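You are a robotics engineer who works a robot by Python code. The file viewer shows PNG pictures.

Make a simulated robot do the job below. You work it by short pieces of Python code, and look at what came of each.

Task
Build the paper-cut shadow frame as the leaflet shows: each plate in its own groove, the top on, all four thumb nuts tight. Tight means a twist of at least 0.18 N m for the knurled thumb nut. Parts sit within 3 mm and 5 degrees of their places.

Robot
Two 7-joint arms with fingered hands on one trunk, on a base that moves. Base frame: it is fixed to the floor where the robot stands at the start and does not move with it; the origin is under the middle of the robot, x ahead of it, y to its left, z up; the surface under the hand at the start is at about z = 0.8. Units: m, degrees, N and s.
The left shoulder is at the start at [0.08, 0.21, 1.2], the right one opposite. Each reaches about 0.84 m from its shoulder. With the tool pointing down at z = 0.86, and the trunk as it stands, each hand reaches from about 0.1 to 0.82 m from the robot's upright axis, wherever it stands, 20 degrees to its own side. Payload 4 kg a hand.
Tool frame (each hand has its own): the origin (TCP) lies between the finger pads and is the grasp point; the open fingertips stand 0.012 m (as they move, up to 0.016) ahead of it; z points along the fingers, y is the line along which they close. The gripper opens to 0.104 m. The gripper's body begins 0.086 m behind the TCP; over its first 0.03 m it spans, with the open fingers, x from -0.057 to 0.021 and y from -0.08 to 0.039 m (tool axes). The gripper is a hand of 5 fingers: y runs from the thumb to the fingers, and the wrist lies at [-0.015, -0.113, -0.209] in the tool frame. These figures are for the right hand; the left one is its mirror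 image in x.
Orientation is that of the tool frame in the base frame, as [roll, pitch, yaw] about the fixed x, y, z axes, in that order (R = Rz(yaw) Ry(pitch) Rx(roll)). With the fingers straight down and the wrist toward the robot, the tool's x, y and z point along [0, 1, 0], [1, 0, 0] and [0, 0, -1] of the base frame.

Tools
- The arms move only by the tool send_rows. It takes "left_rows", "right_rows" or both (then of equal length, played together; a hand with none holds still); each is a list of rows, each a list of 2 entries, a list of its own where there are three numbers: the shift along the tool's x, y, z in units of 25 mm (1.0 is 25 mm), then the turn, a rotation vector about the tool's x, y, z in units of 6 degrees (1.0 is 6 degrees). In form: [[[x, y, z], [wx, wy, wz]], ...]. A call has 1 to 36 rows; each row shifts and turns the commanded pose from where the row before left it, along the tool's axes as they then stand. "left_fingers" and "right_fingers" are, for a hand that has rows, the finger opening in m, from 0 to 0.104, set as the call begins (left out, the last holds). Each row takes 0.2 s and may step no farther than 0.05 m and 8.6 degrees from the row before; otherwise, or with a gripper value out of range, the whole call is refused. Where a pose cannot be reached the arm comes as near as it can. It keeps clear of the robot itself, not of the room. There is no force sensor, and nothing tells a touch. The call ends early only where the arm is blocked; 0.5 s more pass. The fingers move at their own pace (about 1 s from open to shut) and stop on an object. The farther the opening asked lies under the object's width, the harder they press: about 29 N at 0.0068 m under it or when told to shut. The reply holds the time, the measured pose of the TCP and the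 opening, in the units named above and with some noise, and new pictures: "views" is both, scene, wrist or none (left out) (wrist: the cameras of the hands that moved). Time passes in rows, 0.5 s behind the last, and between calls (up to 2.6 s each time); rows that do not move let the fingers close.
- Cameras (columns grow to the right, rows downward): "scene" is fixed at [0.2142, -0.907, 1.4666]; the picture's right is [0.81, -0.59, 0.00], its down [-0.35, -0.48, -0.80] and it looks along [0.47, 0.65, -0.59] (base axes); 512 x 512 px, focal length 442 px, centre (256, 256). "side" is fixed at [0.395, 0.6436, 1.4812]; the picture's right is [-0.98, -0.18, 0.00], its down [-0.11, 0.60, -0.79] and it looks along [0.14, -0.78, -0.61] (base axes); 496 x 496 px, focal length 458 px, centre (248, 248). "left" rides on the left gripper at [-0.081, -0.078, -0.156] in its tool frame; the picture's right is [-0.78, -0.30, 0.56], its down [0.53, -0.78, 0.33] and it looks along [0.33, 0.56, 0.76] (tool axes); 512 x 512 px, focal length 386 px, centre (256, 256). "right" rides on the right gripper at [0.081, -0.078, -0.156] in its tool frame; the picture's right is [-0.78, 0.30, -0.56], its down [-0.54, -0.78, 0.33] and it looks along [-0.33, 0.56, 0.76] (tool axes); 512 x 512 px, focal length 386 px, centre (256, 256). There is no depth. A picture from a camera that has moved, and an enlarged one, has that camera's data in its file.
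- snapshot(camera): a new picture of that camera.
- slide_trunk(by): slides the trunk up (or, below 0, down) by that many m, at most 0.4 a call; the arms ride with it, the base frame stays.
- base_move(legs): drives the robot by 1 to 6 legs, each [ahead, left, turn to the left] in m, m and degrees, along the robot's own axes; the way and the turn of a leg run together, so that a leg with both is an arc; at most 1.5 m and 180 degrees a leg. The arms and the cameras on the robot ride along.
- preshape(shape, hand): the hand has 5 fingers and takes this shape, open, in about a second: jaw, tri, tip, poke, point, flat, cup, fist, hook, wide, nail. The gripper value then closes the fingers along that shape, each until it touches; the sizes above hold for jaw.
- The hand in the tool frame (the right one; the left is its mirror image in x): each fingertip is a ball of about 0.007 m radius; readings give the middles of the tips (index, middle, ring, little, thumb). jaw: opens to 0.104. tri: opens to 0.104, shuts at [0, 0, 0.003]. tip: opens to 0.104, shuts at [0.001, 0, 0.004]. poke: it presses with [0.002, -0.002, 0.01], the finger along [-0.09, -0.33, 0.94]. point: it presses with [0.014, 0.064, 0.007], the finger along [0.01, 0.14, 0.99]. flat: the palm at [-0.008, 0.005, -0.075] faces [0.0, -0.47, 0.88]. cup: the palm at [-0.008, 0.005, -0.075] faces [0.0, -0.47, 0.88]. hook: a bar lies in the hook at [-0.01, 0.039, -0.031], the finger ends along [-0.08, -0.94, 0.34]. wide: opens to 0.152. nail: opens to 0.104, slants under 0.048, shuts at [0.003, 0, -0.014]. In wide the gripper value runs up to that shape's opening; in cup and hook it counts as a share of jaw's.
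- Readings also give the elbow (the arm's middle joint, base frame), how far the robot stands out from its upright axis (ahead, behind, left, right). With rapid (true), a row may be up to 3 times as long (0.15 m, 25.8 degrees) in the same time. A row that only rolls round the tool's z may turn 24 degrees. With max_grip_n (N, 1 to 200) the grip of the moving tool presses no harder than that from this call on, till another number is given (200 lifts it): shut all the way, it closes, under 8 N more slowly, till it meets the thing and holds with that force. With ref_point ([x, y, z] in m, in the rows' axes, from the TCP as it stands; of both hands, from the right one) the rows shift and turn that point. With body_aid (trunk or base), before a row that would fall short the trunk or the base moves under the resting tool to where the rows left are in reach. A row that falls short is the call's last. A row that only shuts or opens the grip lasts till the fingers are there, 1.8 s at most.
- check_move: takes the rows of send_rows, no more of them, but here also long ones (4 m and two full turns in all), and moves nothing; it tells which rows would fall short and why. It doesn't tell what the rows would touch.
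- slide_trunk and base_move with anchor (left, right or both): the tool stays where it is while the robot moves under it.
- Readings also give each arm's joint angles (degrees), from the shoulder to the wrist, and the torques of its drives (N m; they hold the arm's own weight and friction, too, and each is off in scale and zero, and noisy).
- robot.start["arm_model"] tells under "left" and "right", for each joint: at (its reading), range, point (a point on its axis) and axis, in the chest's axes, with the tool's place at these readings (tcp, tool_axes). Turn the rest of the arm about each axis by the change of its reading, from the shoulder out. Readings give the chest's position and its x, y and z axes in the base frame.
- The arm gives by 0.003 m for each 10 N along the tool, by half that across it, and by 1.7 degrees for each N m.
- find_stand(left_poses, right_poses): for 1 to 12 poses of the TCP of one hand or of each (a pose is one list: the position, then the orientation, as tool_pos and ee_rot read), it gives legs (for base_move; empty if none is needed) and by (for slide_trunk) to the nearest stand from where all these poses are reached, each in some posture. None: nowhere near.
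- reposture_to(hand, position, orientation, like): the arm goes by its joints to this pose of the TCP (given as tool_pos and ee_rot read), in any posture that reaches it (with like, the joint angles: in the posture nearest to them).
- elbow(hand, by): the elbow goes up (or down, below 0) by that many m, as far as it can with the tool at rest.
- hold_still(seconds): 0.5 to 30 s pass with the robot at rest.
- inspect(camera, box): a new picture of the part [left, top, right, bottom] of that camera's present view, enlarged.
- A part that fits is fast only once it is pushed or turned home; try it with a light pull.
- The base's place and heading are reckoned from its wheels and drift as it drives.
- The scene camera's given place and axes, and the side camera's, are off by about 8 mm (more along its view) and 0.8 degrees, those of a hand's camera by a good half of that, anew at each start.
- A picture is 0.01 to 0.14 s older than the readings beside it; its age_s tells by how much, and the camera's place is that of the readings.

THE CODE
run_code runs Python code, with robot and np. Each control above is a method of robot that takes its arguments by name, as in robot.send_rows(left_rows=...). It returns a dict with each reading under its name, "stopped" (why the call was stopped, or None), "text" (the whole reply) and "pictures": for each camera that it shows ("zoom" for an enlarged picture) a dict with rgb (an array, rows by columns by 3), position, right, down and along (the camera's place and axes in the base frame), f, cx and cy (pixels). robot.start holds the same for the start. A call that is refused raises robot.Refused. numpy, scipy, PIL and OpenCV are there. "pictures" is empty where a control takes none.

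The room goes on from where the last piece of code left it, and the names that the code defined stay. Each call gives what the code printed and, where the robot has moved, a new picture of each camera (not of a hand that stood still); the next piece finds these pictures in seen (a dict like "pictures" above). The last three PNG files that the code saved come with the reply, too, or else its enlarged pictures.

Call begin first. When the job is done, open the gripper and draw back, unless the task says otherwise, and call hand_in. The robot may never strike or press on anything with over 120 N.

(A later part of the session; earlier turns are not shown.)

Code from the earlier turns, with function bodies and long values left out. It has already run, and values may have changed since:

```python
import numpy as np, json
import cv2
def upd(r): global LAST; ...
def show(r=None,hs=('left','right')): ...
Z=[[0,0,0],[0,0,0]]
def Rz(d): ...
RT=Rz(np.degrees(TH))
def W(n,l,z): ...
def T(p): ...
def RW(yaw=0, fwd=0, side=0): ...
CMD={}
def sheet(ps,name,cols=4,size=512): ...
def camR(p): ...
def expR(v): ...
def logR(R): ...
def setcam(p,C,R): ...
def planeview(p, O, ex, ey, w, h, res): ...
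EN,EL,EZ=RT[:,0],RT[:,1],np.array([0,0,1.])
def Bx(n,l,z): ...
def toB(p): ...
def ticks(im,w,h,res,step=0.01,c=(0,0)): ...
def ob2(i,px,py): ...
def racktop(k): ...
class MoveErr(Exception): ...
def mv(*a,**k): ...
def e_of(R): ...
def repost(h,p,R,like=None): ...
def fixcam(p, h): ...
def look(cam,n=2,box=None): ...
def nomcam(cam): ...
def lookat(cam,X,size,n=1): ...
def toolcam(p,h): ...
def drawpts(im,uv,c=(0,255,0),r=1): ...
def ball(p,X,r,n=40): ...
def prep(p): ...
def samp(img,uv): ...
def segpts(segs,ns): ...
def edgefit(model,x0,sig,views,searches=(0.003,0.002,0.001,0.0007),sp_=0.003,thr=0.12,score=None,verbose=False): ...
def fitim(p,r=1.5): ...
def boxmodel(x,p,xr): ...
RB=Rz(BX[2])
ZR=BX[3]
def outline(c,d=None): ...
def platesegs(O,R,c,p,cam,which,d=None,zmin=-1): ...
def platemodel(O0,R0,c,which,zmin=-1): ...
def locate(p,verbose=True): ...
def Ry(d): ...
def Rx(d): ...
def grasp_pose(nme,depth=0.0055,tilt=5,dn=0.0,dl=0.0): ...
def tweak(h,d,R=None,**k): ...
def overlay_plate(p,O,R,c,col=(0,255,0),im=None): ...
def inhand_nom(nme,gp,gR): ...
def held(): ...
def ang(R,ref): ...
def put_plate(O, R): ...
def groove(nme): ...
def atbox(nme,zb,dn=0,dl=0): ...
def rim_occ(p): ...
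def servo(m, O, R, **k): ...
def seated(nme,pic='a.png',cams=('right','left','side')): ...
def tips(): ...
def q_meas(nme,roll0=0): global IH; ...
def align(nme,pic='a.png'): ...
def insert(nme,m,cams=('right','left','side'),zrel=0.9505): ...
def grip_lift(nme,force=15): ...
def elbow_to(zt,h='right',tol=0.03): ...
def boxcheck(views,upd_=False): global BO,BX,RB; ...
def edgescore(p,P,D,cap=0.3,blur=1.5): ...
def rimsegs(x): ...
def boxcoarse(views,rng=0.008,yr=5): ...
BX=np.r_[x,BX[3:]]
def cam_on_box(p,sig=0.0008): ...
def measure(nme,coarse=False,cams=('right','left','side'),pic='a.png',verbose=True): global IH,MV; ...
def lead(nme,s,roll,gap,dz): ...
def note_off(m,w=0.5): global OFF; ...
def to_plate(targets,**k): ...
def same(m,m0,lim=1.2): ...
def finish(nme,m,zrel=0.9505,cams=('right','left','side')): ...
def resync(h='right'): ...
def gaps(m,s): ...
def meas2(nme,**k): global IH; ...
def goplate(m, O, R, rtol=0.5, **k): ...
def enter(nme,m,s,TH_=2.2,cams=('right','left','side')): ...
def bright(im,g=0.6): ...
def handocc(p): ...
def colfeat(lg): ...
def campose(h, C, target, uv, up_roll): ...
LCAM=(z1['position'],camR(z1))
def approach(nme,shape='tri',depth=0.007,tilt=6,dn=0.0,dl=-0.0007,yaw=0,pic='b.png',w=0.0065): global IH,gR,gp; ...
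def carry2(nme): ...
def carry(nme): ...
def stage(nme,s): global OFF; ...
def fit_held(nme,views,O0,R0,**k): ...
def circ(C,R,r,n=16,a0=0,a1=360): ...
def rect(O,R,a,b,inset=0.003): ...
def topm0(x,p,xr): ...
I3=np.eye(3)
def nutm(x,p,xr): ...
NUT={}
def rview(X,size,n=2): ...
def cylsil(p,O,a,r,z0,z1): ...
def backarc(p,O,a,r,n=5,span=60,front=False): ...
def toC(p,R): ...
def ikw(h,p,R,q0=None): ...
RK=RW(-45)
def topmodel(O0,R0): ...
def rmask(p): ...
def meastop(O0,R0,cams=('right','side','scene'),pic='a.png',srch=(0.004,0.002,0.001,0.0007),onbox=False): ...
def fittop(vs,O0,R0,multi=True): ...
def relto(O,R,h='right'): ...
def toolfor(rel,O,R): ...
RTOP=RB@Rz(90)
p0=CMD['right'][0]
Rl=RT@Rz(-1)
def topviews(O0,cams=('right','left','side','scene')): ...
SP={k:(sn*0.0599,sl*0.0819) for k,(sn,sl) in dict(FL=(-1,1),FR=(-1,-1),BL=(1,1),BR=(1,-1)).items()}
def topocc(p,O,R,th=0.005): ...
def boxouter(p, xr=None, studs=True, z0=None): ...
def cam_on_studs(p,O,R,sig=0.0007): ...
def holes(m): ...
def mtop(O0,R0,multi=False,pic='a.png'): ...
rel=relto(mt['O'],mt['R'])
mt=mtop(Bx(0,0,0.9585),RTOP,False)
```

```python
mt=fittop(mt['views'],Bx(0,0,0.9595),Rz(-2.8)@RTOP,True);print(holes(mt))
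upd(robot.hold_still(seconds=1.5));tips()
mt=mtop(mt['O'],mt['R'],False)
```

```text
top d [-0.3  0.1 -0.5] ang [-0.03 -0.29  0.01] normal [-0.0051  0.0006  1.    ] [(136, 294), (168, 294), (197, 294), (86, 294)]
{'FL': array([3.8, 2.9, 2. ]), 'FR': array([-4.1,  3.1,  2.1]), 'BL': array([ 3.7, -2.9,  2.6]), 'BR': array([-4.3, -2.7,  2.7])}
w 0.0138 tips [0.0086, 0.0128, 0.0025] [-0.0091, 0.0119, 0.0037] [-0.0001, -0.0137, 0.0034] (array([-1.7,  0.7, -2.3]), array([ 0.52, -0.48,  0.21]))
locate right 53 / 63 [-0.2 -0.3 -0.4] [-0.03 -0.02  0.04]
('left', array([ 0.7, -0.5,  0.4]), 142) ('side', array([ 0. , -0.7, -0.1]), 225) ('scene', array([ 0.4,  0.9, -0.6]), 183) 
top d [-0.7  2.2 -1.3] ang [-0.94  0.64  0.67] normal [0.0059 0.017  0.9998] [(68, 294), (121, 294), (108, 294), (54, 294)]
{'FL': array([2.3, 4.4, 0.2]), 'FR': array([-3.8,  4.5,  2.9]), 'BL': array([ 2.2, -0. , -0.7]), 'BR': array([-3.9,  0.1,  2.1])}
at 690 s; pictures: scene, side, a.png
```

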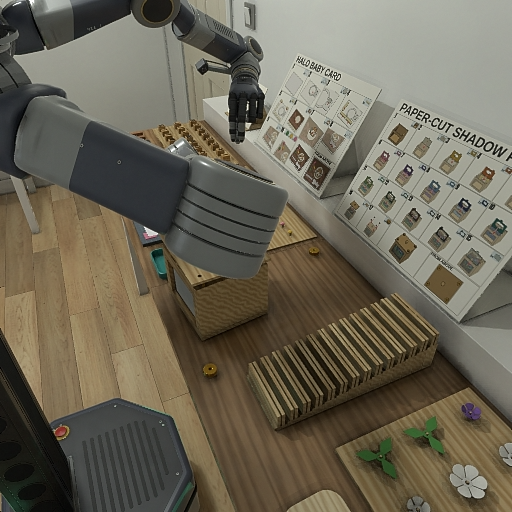

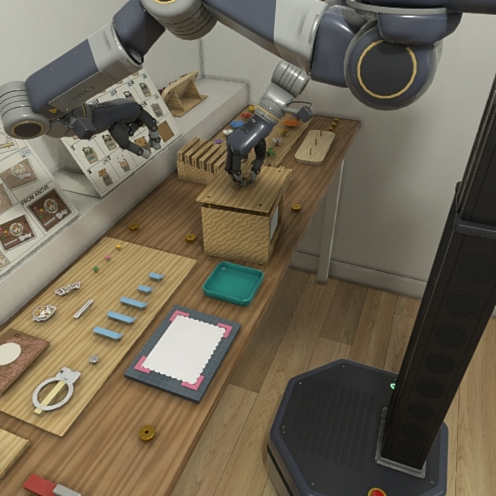

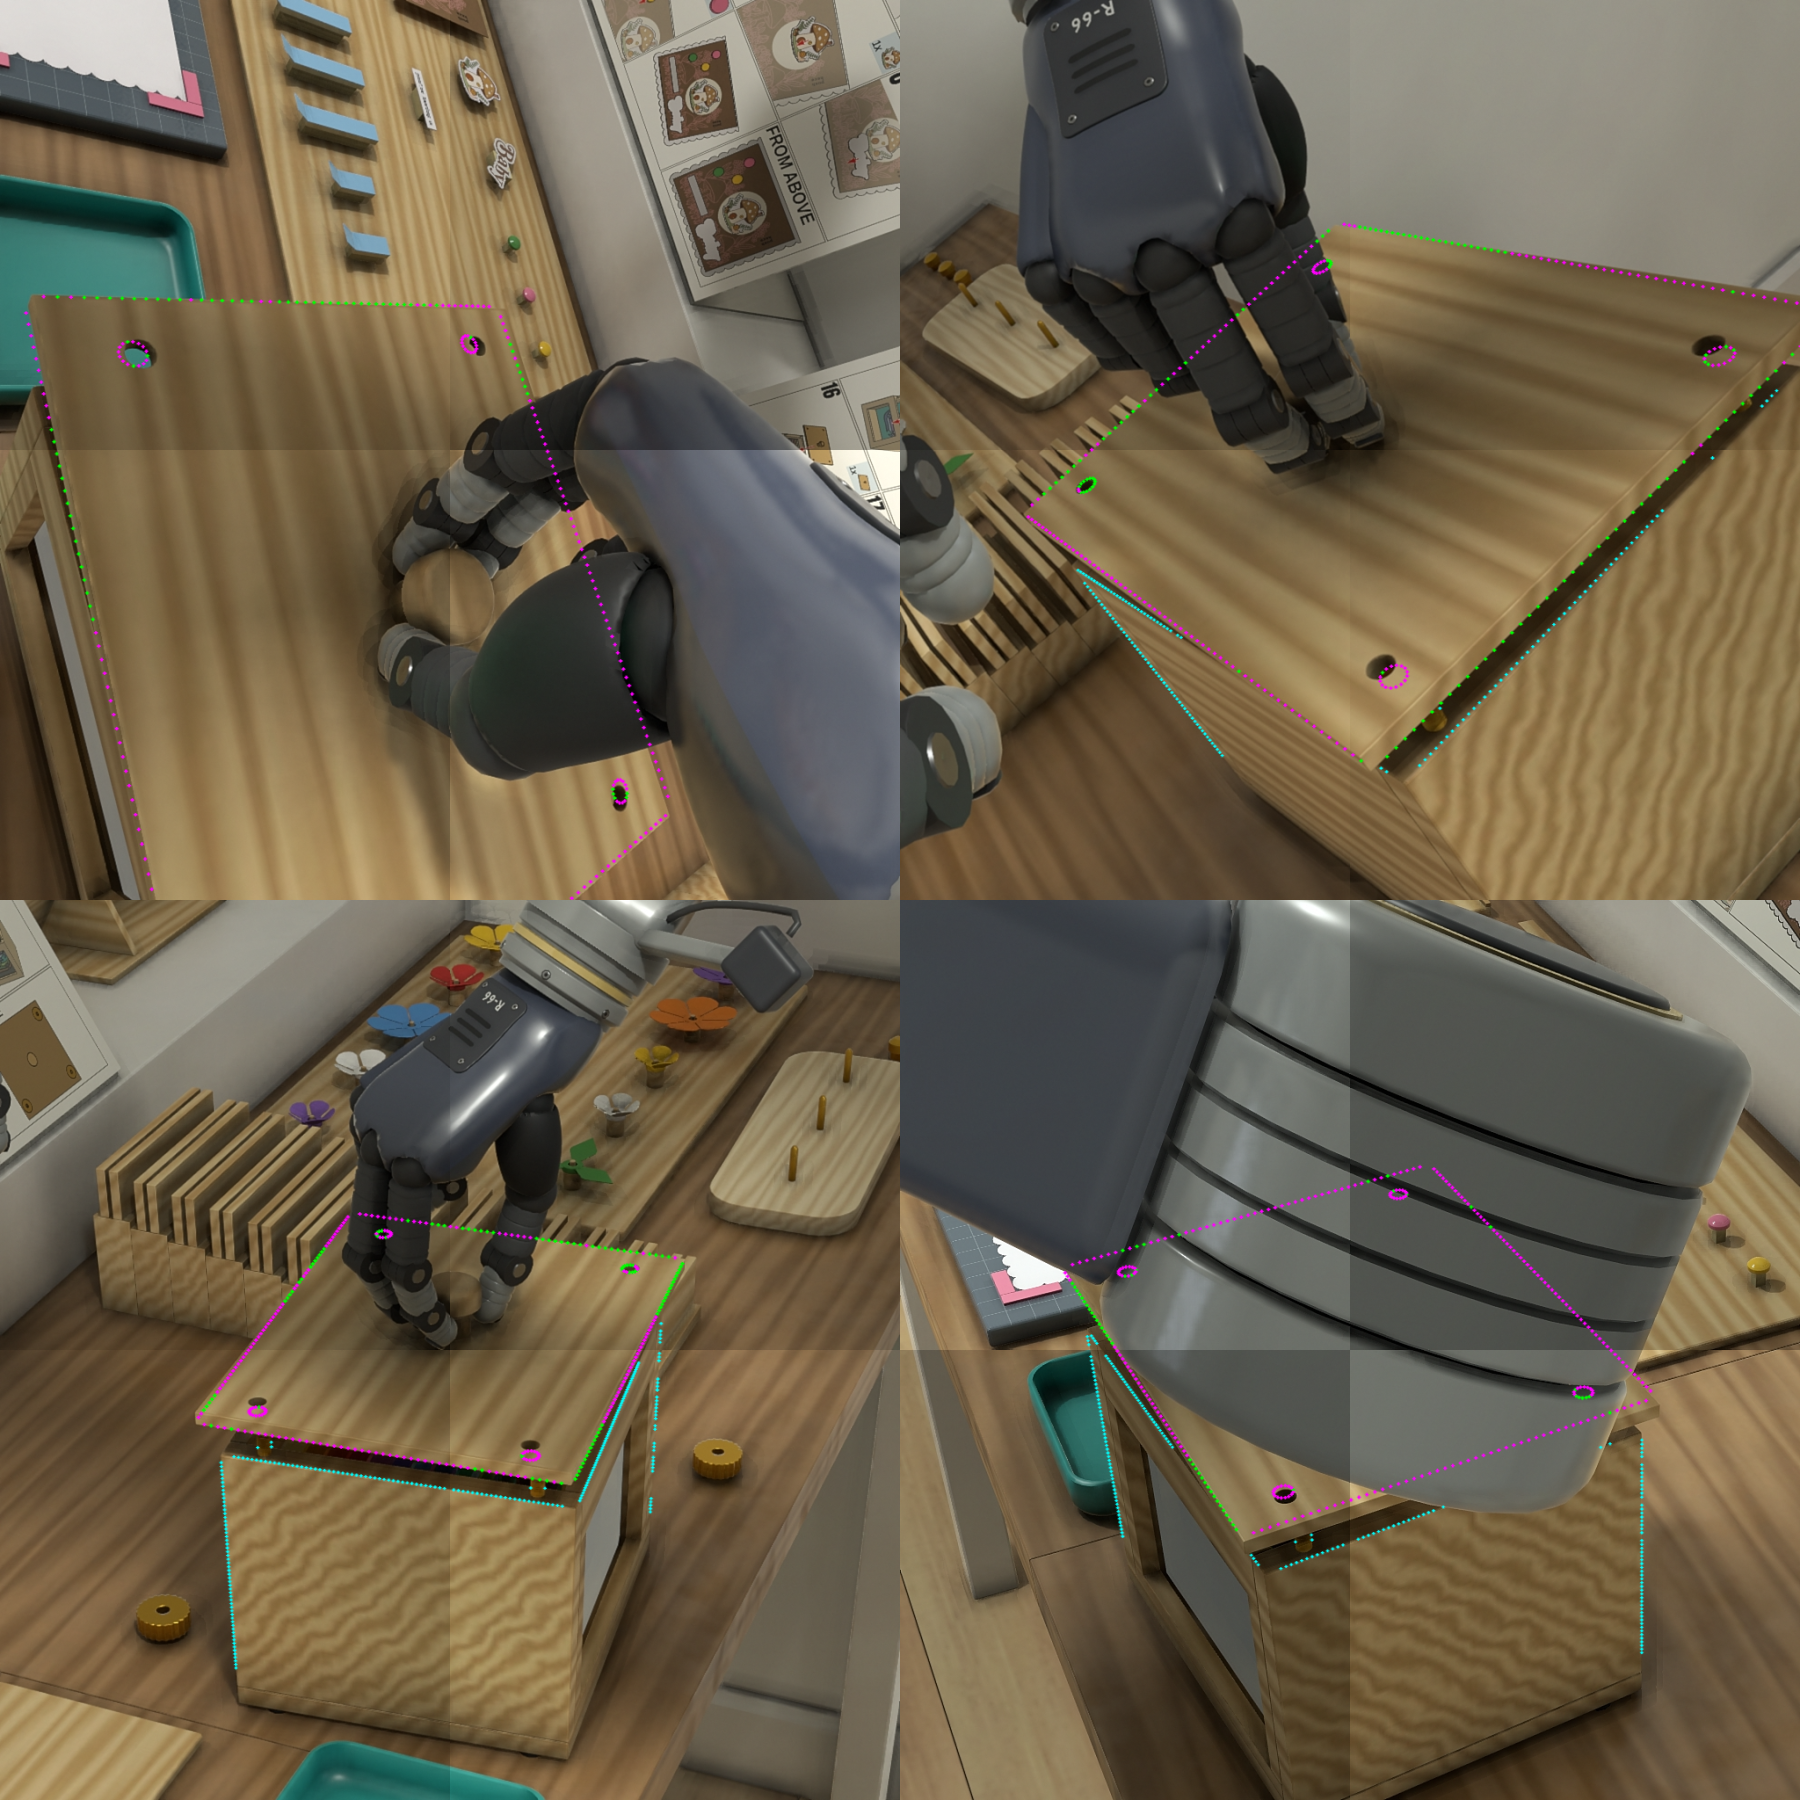

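```python
TH=0.005
def topmodel(O0,R0):
    def f(x,p,xr):
        O=O0+x[:3];R=expR(np.radians(x[3:6]))@R0;th=x[6] if len(x)>6 else TH
        c=(p['position']-O0)@R0;a,b=0.0979,0.082;g=lambda *v:O+R@np.array(v);S=[]
        for s in(1,-1):
            z=-th if s*c[1]>b else 0;S.append((g(-a+.004,s*b,z),g(a-.004,s*b,z)))
            z=-th if s*c[0]>a else 0;S.append((g(s*a,-b+.004,z),g(s*a,b-.004,z)))
        for s in(1,-1):
            for t in(1,-1): S+=circ(g(s*0.0819,t*0.0599,0),R,0.0037,12)
        return S
    return f
m2=fittop(mt['views'][:3],Bx(0,0,0.959),Rz(-2.2)@RTOP,True);print(holes(m2))
x,sd,info=edgefit(topmodel(m2['O'],m2['R']),[0]*6+[0.005],[.004,.004,.004,3,3,3,.002],mt['views'][:3],searches=(0.0015,0.001,0.0007));print(np.round(x,4),info)
sheet([fitim(p) for p in m2['views']],'a.png',3,660)
```

```text
top d [-0.5  0.4 -0.2] ang [ 0.31  0.65 -0.19] normal [ 0.0113 -0.0054  0.9999] [(167, 323), (218, 322), (216, 322)]
{'FL': array([3. , 2.9, 3.3]), 'FR': array([-3.9,  3. ,  2.3]), 'BL': array([ 2.9, -2.1,  2. ]), 'BR': array([-4. , -1.9,  1. ])}
[ 0.     -0.0002  0.0001  0.1286  0.028  -0.0121  0.0055] [(173, 324), (233, 323), (245, 323)]
at 690 s; pictures: a.png
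```

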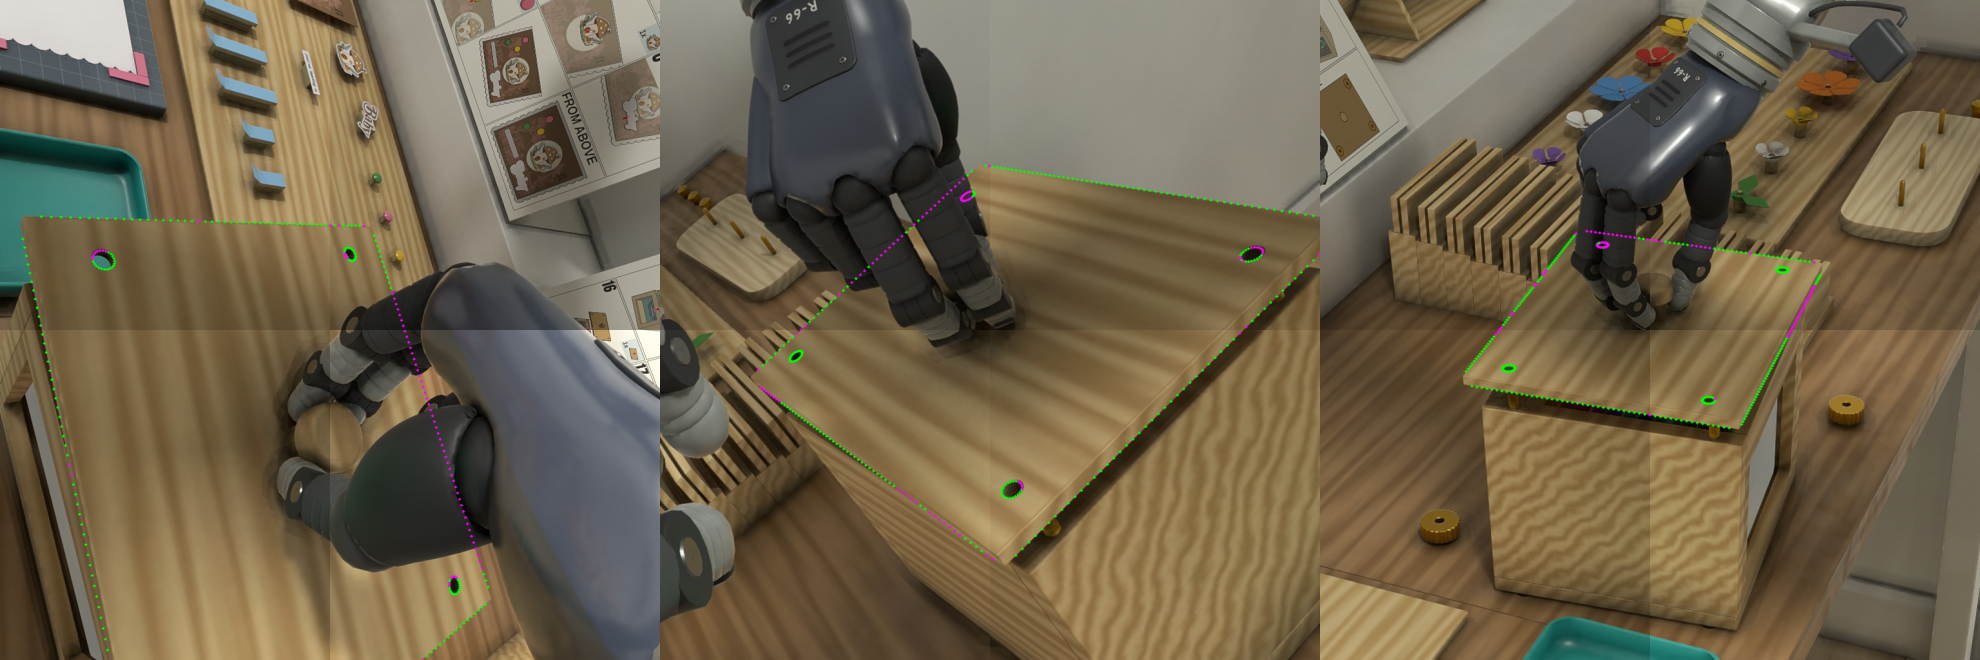

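```python
TH=0.0055
def holes(m):
    out={}
    for k,(n,l) in SP.items():
        X=m['O']+m['R']@np.array([l,-n,0])-m['R'][:,2]*TH;b=toB(X);out[k]=np.round((b-[n,l,0.9516])*1e3,1)
    return out
def mtop(O0,R0,multi=False,pic='a.png'):
    vs=topviews(O0-EZ*0.01,('right','left','side'))
    for p in vs[1:]: cam_on_studs(p,O0,R0)
    m=fittop(vs,O0,R0,multi);print(holes(m))
    sheet([fitim(p) for p in vs],pic,3,660);return m
mt=m2
rel=relto(mt['O'],mt['R'])
mv('right',[(CMD['right'][0]+EZ*0.001,CMD['right'][1]),(*toolfor(rel,Bx(0,0,0.9595),RTOP),0.002)],rstep=0.5,pad=2);tips()
mt=mtop(Bx(0,0,0.9595),RTOP,True)
```

```text
w 0.0138 tips [0.0086, 0.0128, 0.0025] [-0.0091, 0.0119, 0.0037] [-0.0001, -0.0137, 0.0034] (array([-1.3, -0.3, -1.8]), array([ 0.59, -0.26,  0.14]))
locate right 49 / 61 [ 0.1 -0.3 -0.4] [-0.02 -0.01  0.09]
top d [ 0.9 -0.1 -0.4] ang [0.2  0.24 1.32] normal [ 0.0042 -0.0034  1.    ] [(159, 323), (236, 323), (236, 323)]
{'FL': array([-1.1, -1.6,  2.6]), 'FR': array([ 2.7, -1.5,  1.9]), 'BL': array([-1.1,  1.2,  2.1]), 'BR': array([2.7, 1.2, 1.5])}
at 692 s; pictures: scene, side, a.png
```

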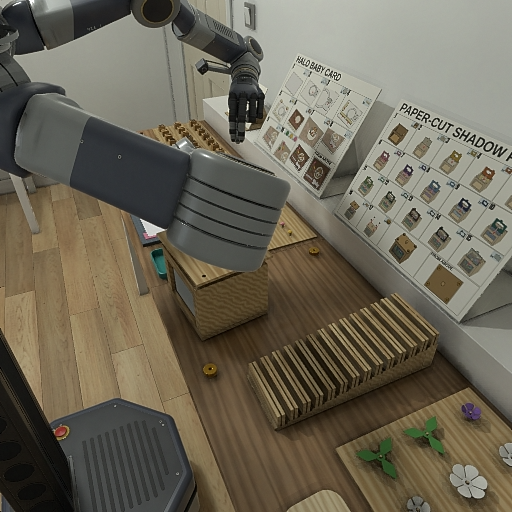

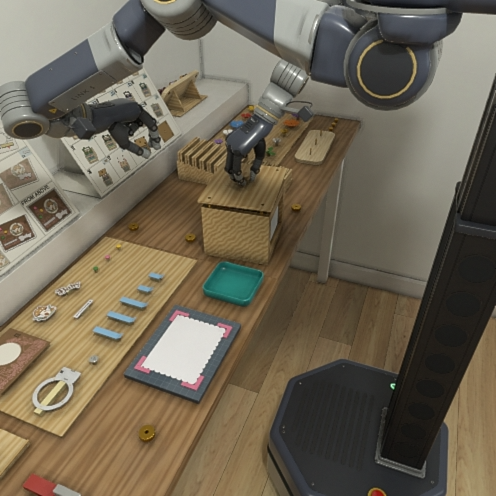

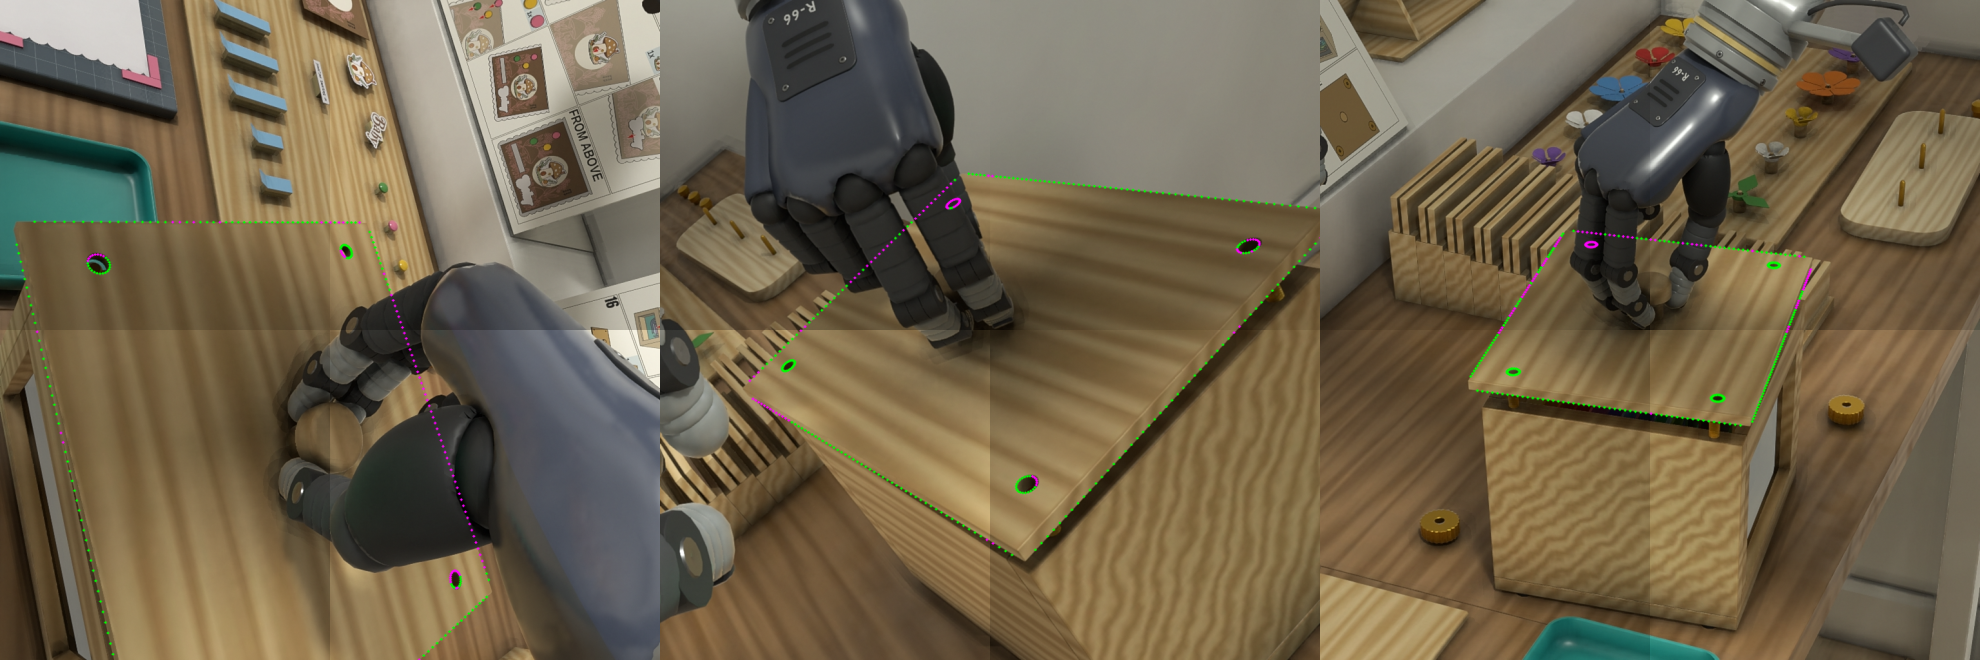

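```python
rel=relto(mt['O'],mt['R'])
mv('right',[(*toolfor(rel,Bx(0,0,0.9583),Rz(-0.2)@RTOP),0.002),(*toolfor(rel,Bx(0,0,0.955),Rz(-0.6)@RTOP),0.002)],rstep=0.8,pad=0);tips()
mt=mtop(Bx(0,0,0.956),RTOP,True)
```

```text
w 0.0138 tips [0.0086, 0.0128, 0.0025] [-0.0091, 0.0119, 0.0037] [-0.0001, -0.0137, 0.0034] (array([-2. ,  0.7, -2.7]), array([ 0.22, -0.09,  0.64]))
locate right 52 / 64 [-0.4 -0.5  0. ] [0.01 0.01 0.06]
top d [-1.  -0.3 -0.7] ang [-0.12  0.08 -0.04] normal [0.0014 0.0021 1.    ] [(131, 324), (245, 324), (229, 324)]
{'FL': array([-1. , -0.1, -1.9]), 'FR': array([-1.1, -0.1, -1.6]), 'BL': array([-1. , -0.2, -2.1]), 'BR': array([-1.1, -0.2, -1.8])}
at 693 s; pictures: scene, right, side, a.png
```

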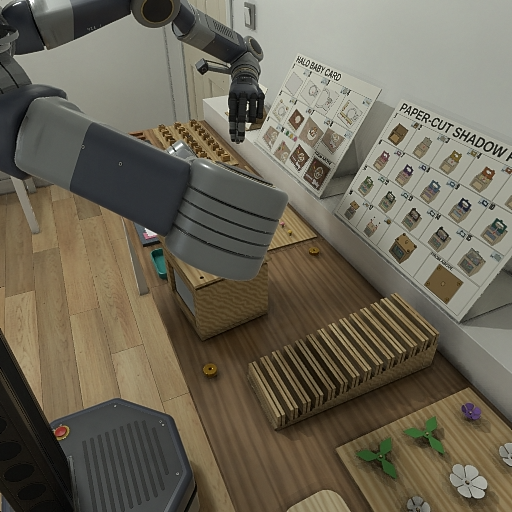

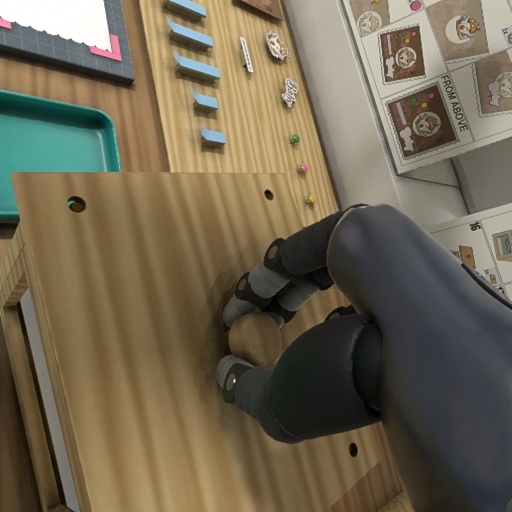

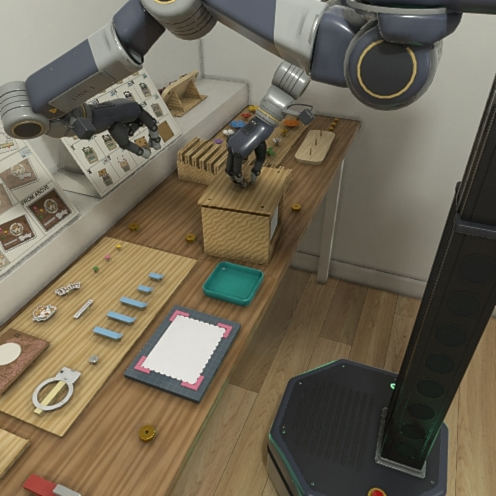

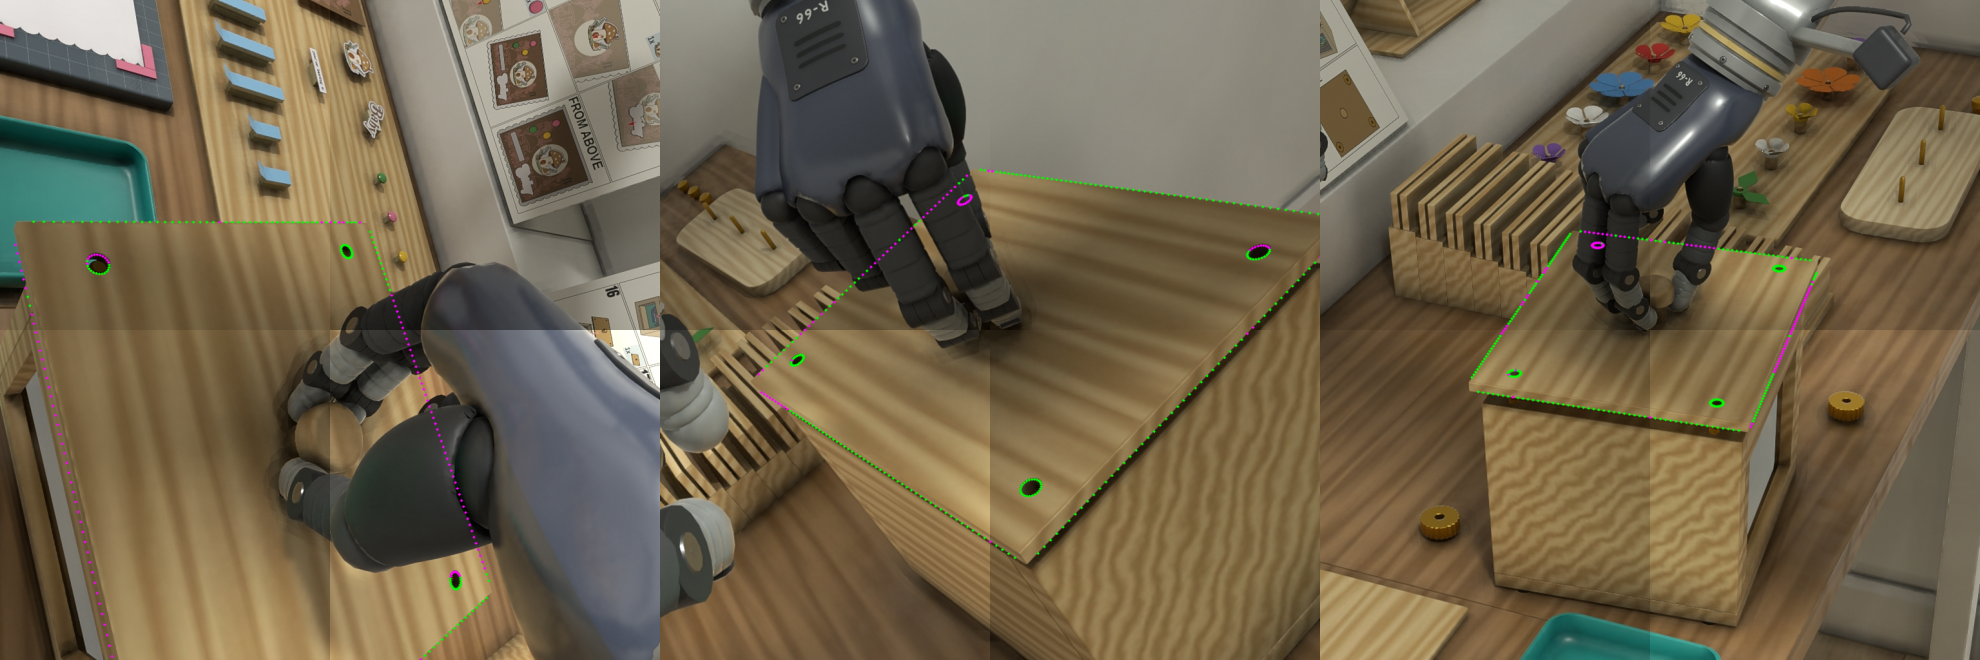

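```python
tweak('right',RB[:,0]*0.0007-EZ*0.003,step=0.0015);tips()
tweak('right',-EZ*0.004,step=0.002);tips()
mt=mtop(Bx(0,0,0.9485),RTOP,False)
```

```text
w 0.0138 tips [0.0086, 0.0128, 0.0025] [-0.0091, 0.0119, 0.0037] [-0.0001, -0.0137, 0.0034] (array([-2.3, -0.6, -2.8]), array([ 0.22, -0.09,  0.64]))
w 0.0138 tips [0.0086, 0.0128, 0.0025] [-0.0091, 0.0119, 0.0037] [-0.0001, -0.0137, 0.0034] (array([-2.8, -0.7, -1.4]), array([ 0.22, -0.09,  0.64]))
locate right 52 / 66 [ 0.5 -0.  -0.2] [-0.    0.04  0.06]
top d [-0.2 -0.6  0.2] ang [-0.19  0.11 -0.01] normal [0.0019 0.0033 1.    ] [(140, 324), (162, 324), (213, 324)]
{'FL': array([-0.2, -0.6, -8.5]), 'FR': array([-0.3, -0.6, -8. ]), 'BL': array([-0.2, -0.6, -8.8]), 'BR': array([-0.3, -0.6, -8.3])}
at 695 s; pictures: scene, right, side, a.png
```

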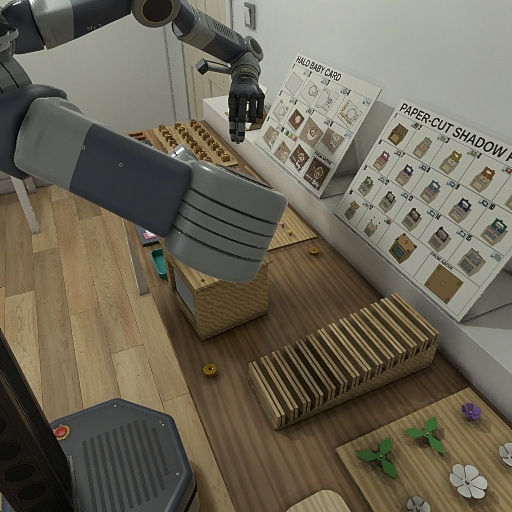

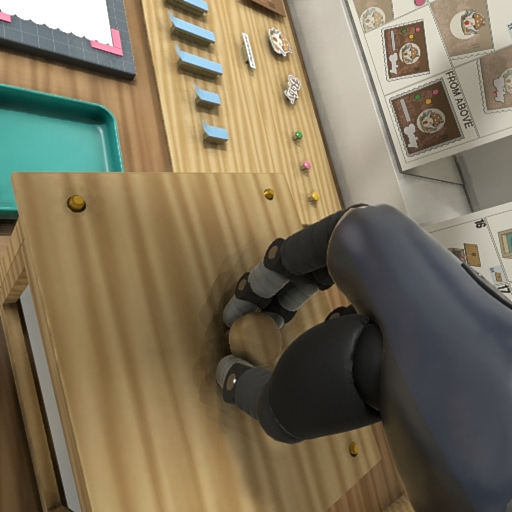

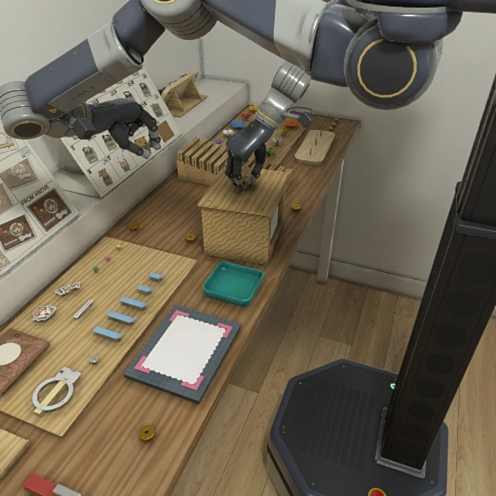

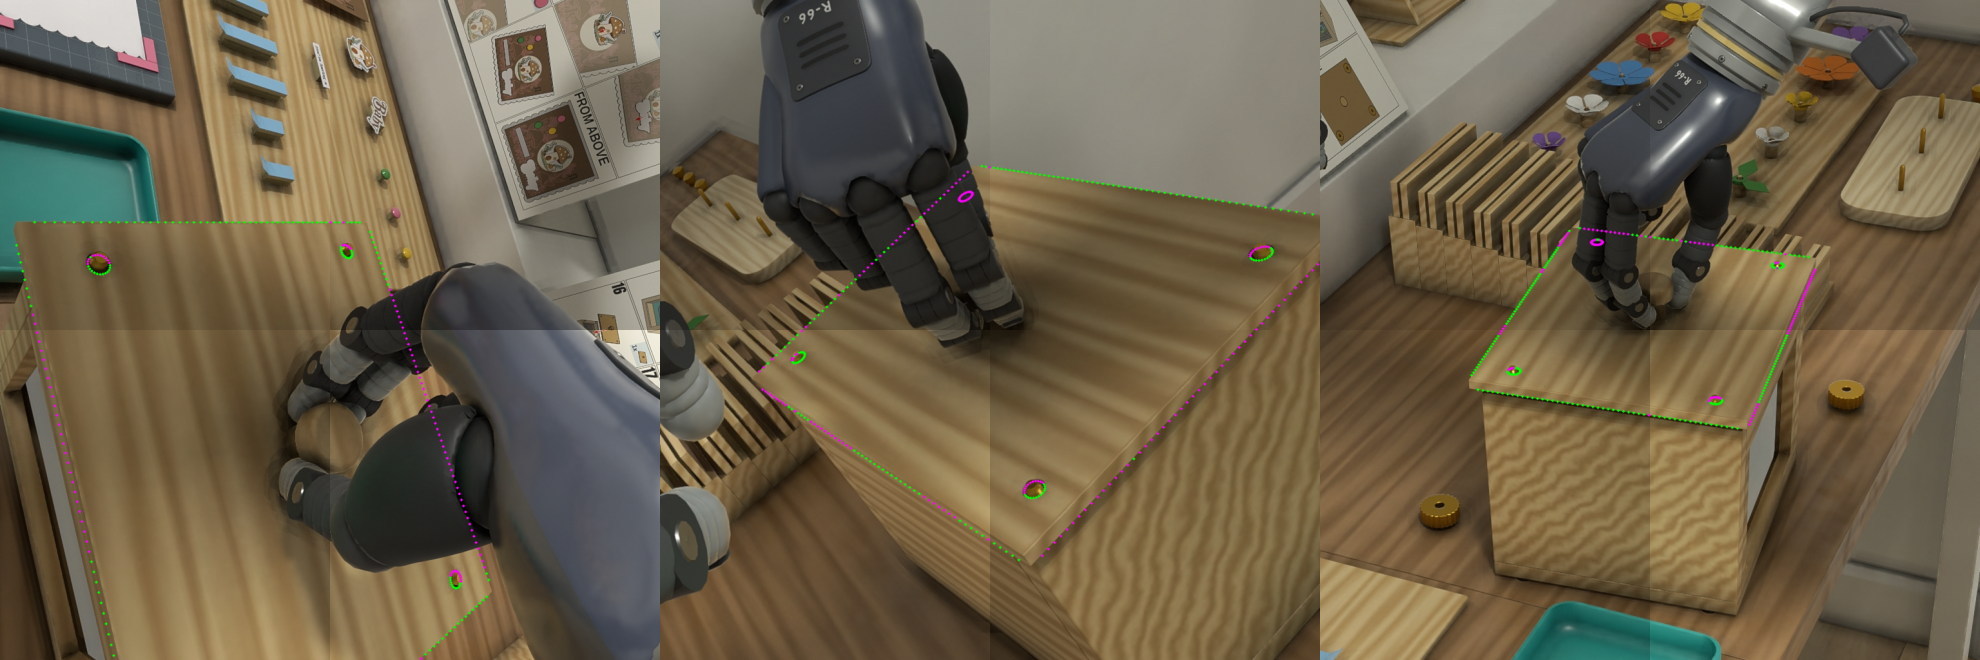

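```python
tweak('right',RB[:,1]*0.0003-EZ*0.0066,step=0.0022);tips()
upd(robot.send_rows(right_rows=[Z]*3,right_fingers=0.040));tips()
tweak('right',EZ*0.06,step=0.012,pad=2);tips()
mt=mtop(Bx(0,0,0.9408),RTOP,False);print(toB(mt['O']))
```

```text
w 0.0138 tips [0.0086, 0.0128, 0.0025] [-0.0091, 0.0119, 0.0037] [-0.0001, -0.0137, 0.0034] (array([-2.8,  0.8, -2.9]), array([ 0.22, -0.09,  0.64]))
w 0.0409 tips [0.0088, 0.0269, 0.0038] [-0.0088, 0.0271, 0.0042] [-0.0001, -0.0276, 0.0028] (array([-2.8,  0.2, -2.9]), array([ 0.3 , -0.16,  0.64]))
w 0.0405 tips [0.0088, 0.0269, 0.0038] [-0.0088, 0.0271, 0.0042] [-0.0001, -0.0276, 0.0028] (array([-3.3,  1.3, -1.4]), array([ 0.22, -0.09,  0.64]))
locate right 62 / 78 [ 0.1 -0.5 -0.6] [-0.02 -0.02  0.09]
top d [-0.3 -0.   0.7] ang [-0.01  0.15 -0.53] normal [0.0026 0.0002 1.    ] [(137, 324), (134, 324), (212, 324)]
{'FL': array([  0.5,   0.6, -15.5]), 'FR': array([ -1. ,   0.6, -15.5]), 'BL': array([  0.5,  -0.6, -15.8]), 'BR': array([ -1. ,  -0.6, -15.8])}
[-0.0003 -0.      0.9415]
at 699 s; pictures: scene, right, side, a.png
```

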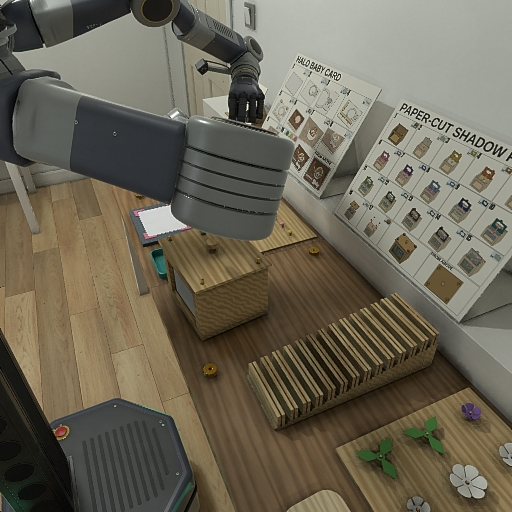

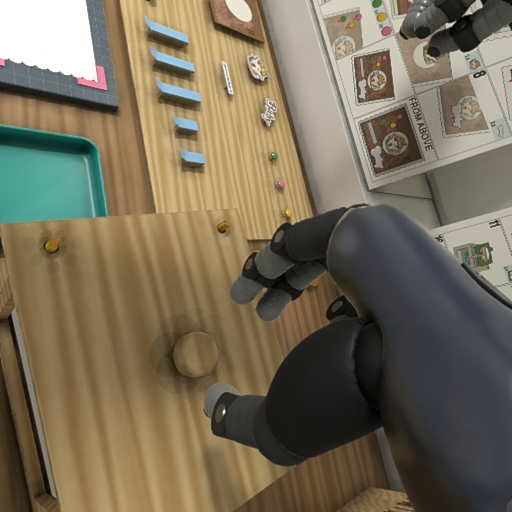

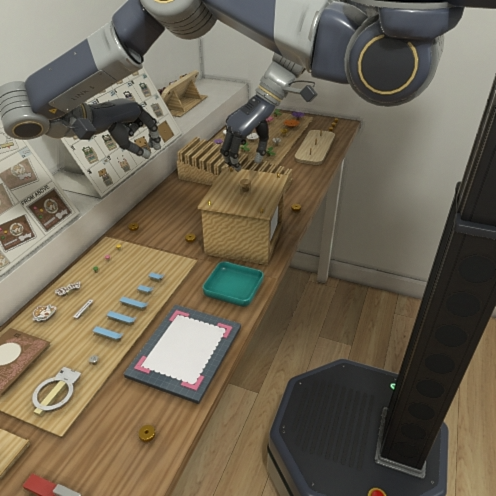

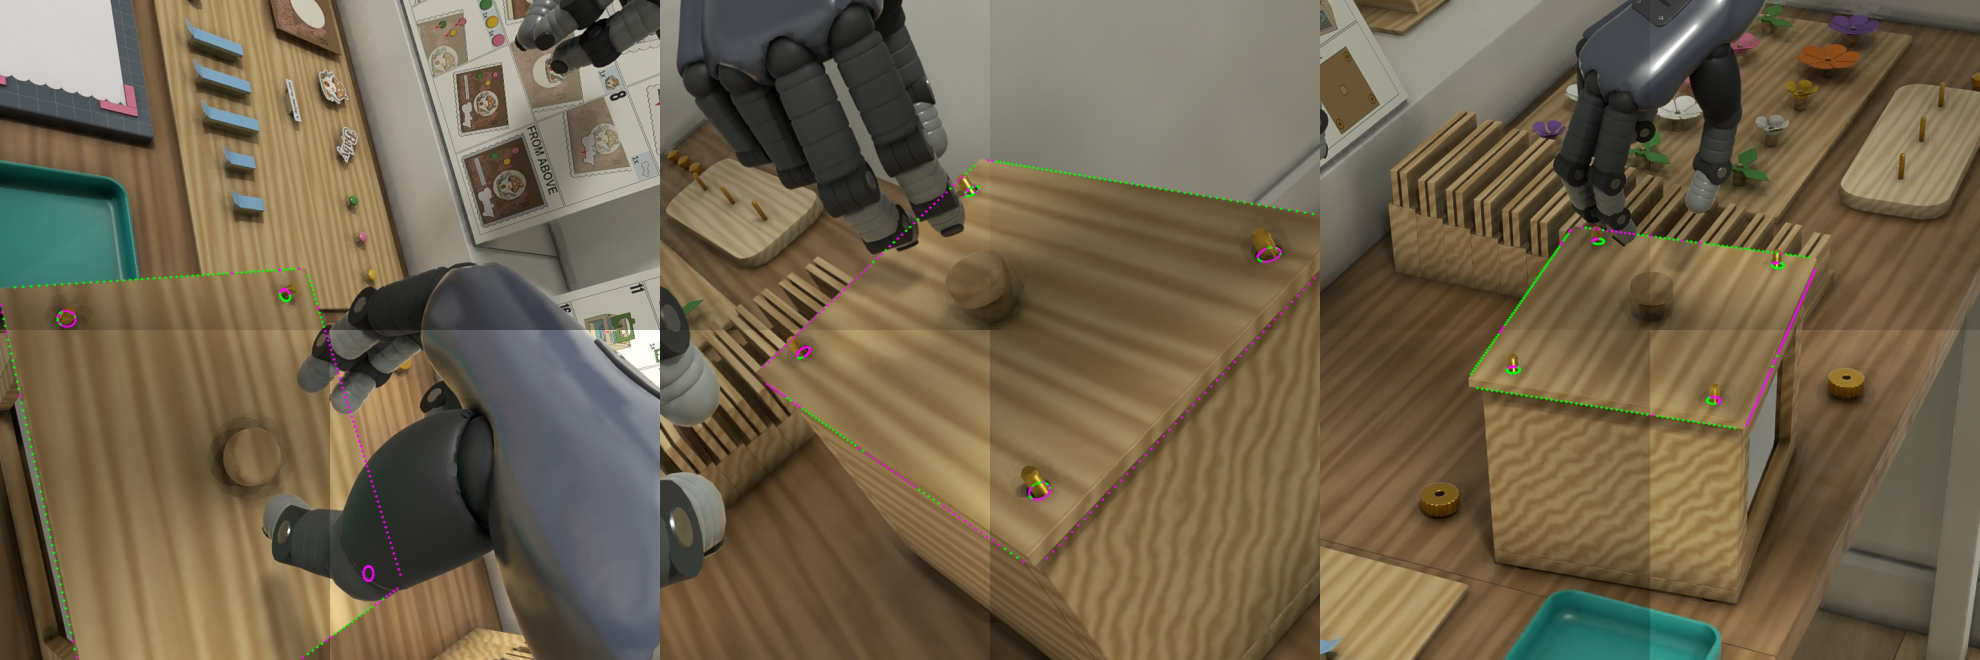

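```python
ZT=0.9414
def nutside(x,p,xr):
    O=np.array([x[0],x[1],0])
    return circ(O+EZ*x[2],I3,0.003,10)+backarc(p,O+EZ*x[2],EZ,0.0127,8,70)+cylsil(p,O,EZ,0.0129,0.801,0.809)+backarc(p,O+EZ*x[3],EZ,0.0127,8,60,True)
for k in 'ABC':
    vs=[lookat(c,NUT[k],0.05,1) for c in ('side','scene')]
    x,sd,info=edgefit(nutside,np.r_[NUT[k],0.799],[.001,.001,.001,.002],vs,searches=(0.0015,0.001,0.0007),sp_=0.001);print(k,np.round(x-np.r_[NUT[k][:2],0,0],4),info)
    if k=='A': sheet([fitim(p) for p in vs],'a.png',2,600)
def yawrange(h,P,y0,q0,dz=0):
    out=[]
    P=P-EZ*dz
    qs,e,mg,_=ikw(h,P,RW(y0),q0)
    for s in(1,-1):
        q=qs;y=y0
        while abs(y-y0)<200:
            q2,e,mg,_=ikw(h,P,RW(y+s*10),q)
            if e>0.001 or mg<5 or abs(q2-q).max()>35: break
            q=q2;y+=s*10
        out.append((y,np.round(q)))
    return out
for dz in (0,-0.07,0.07):
  for k,(n,l) in SP.items():
    P=Bx(n,l,0.957)
    print(dz,k,np.round(T(P),3),'R',yawrange('right',P,40,[57,47,-113,117,18,-65,42],dz))
    print('                     L',yawrange('left',P,-40,[-40,60,100,100,-30,-70,-30],dz))
```

```text
A [-0.0004 -0.0002  0.8116  0.7988] [(50, 84), (55, 84)]
B [0.0003 0.0001 0.8109 0.7999] [(55, 84), (46, 84)]
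C [-0.0003  0.0007  0.8118  0.8006] [(59, 84), (24, 84)]
0 FL [ 0.533 -0.078  0.957] R [(240, array([ -15.,   77., -108.,   71.,  100., -102., -153.])), (0, array([  36.,    7., -102.,  113.,  -27.,  -95.,   61.]))]
                     L [(-10, array([-101.,   91.,  139.,  121.,   -8.,  -30.,  -83.])), (-130, array([ -70.,   73.,  111.,   95.,  -59., -106., -162.]))]
0 FR [ 0.548 -0.241  0.957] R [(240, array([  15.,   82., -119.,   94.,   92.,  -97., -159.])), (-30, array([  60.,   39., -125.,  124.,   -5., -106.,  100.]))]
                     L [(-40, array([-102.,   87.,  125.,   99.,  -36.,  -34.,  -73.])), (-190, array([ -67.,   75.,  101.,   39.,  -79., -107., -163.]))]
0 BL [ 0.652 -0.067  0.957] R [(220, array([ -20.,   74.,  -97.,   33.,   96., -109., -165.])), (-140, array([ -55.,   73.,   95.,   33.,  -97., -108.,  160.]))]
                     L [(160, array([ -51.,   75.,  102.,   47.,  -98., -106.,  163.])), (-50, array([-78.,  30.,  82., 102.,   1., -85., -58.]))]
0 BR [ 0.667 -0.23   0.957] R [(210, array([  11.,   76., -106.,   57.,   98., -105., -162.])), (-50, array([-39.,  13.,  12.,  98., -39., -99.,  67.]))]
                     L [(-40, array([-82.,  38.,  63.,  83., -20., -66., -24.])), (-150, array([ -23.,   68.,  -60.,   21.,   90.,  -92., -112.]))]
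-0.07 FL [ 0.533 -0.078  0.957] R [(240, array([ -13.,   86., -106.,   77.,  108., -106., -150.])), (-40, array([ -15.,   91., -113.,  104.,   73., -103.,  162.]))]
                     L [(-30, array([-99.,  95., 124., 132., -26., -53., -90.])), (-130, array([ -67.,   93.,  114.,  101.,  -79., -101., -165.]))]
-0.07 FR [ 0.548 -0.241  0.957] R [(240, array([  17.,   91., -113.,  101.,  101., -102., -157.])), (-50, array([  20.,   85., -115.,  126.,   58., -107.,  159.]))]
                     L [(-40, array([-106.,   96.,  117.,  105.,  -51.,  -38.,  -64.])), (-40, array([-106.,   96.,  117.,  105.,  -51.,  -38.,  -64.]))]
-0.07 BL [ 0.652 -0.067  0.957] R [(190, array([  -9.,   79.,  -91.,   42.,  109., -108., -135.])), (-80, array([ -17.,   91., -113.,   66.,   89., -104.,  162.]))]
                     L [(150, array([ -57.,   83.,  101.,   54., -108., -110.,  151.])), (-150, array([ -46.,   91.,  115.,   65.,  -94., -104., -166.]))]
-0.07 BR [ 0.667 -0.23   0.957] R [(220, array([  12.,   87., -107.,   66.,  103., -109., -166.])), (-90, array([  11.,   93., -114.,   86.,   84., -102.,  164.]))]
                     L [(90, array([ -62.,   77.,   75.,   20.,  -99., -108.,  130.])), (-170, array([ -31.,   78.,  -63.,    9.,   90., -107., -128.]))]
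0.07 FL [ 0.533 -0.078  0.957] R [(240, array([ -17.,   67., -108.,   61.,   91.,  -98., -157.])), (-10, array([  35.,   11., -107.,  100.,  -27.,  -92.,   81.]))]
                     L [(-40, array([ -94.,   70.,  140.,  112.,   -2.,  -59., -105.])), (-100, array([ -89.,   37.,  106.,   97.,   -3., -103., -116.]))]
0.07 FR [ 0.548 -0.241  0.957] R [(240, array([  14.,   71., -122.,   85.,   84.,  -93., -161.])), (30, array([  76.,   60., -141.,  115.,    3.,  -40.,   57.]))]
                     L [(-40, array([-101.,   76.,  129.,   90.,  -25.,  -31.,  -76.])), (-90, array([-95.,  44.,  92.,  82.,  -7., -79., -87.]))]
0.07 BL [ 0.652 -0.067  0.957] R [(200, array([ -25.,   64.,  -79.,   15.,   85., -103., -160.])), (-130, array([ -50.,   64.,   84.,   20.,  -88., -103.,  160.]))]
                     L [(150, array([ -49.,   65.,   95.,   35.,  -91., -102.,  162.])), (-50, array([-84.,  28.,  93.,  93.,   5., -74., -65.]))]
0.07 BR [ 0.667 -0.23   0.957] R [(200, array([   9.,   66., -100.,   44.,   92., -101., -162.])), (-60, array([-28.,  13.,  -3.,  85., -37., -96.,  86.]))]
                     L [(-40, array([-82.,  34.,  66.,  74., -17., -55., -24.])), (-40, array([-82.,  34.,  66.,  74., -17., -55., -24.]))]
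at 699 s; pictures: a.png
```

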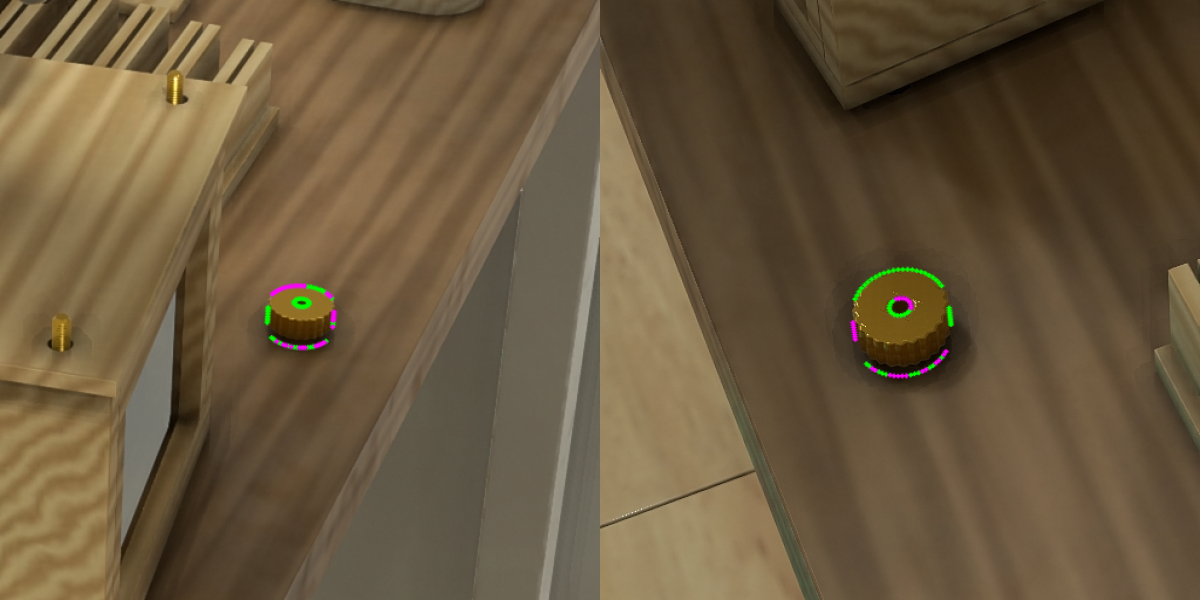

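```python
ims=[]
for k in 'ABCD':
    for c in ('side','scene'):
        p=lookat(c,NUT[k],0.05,1);K=np.r_[NUT[k][:2],0.805];d=K-p['position'];el=d[2]/np.linalg.norm(d[:2]);d[2]=0;d/=np.linalg.norm(d);ex=np.cross(d,EZ)
        im=ticks(planeview(p,K,ex,EZ,0.05,0.05,0.0001),0.05,0.05,0.0001,0.005,c=(0,0.005));im=np.clip((im/255.)**0.6*255,0,255).astype(np.uint8)
        cv2.putText(im,'%s %s %.2f'%(k,c,el),(150,40),0,1,(255,0,0),2);ims.append(im)
sheet(ims,'a.png',4,500)
```

```text
at 699 s; pictures: a.png
```

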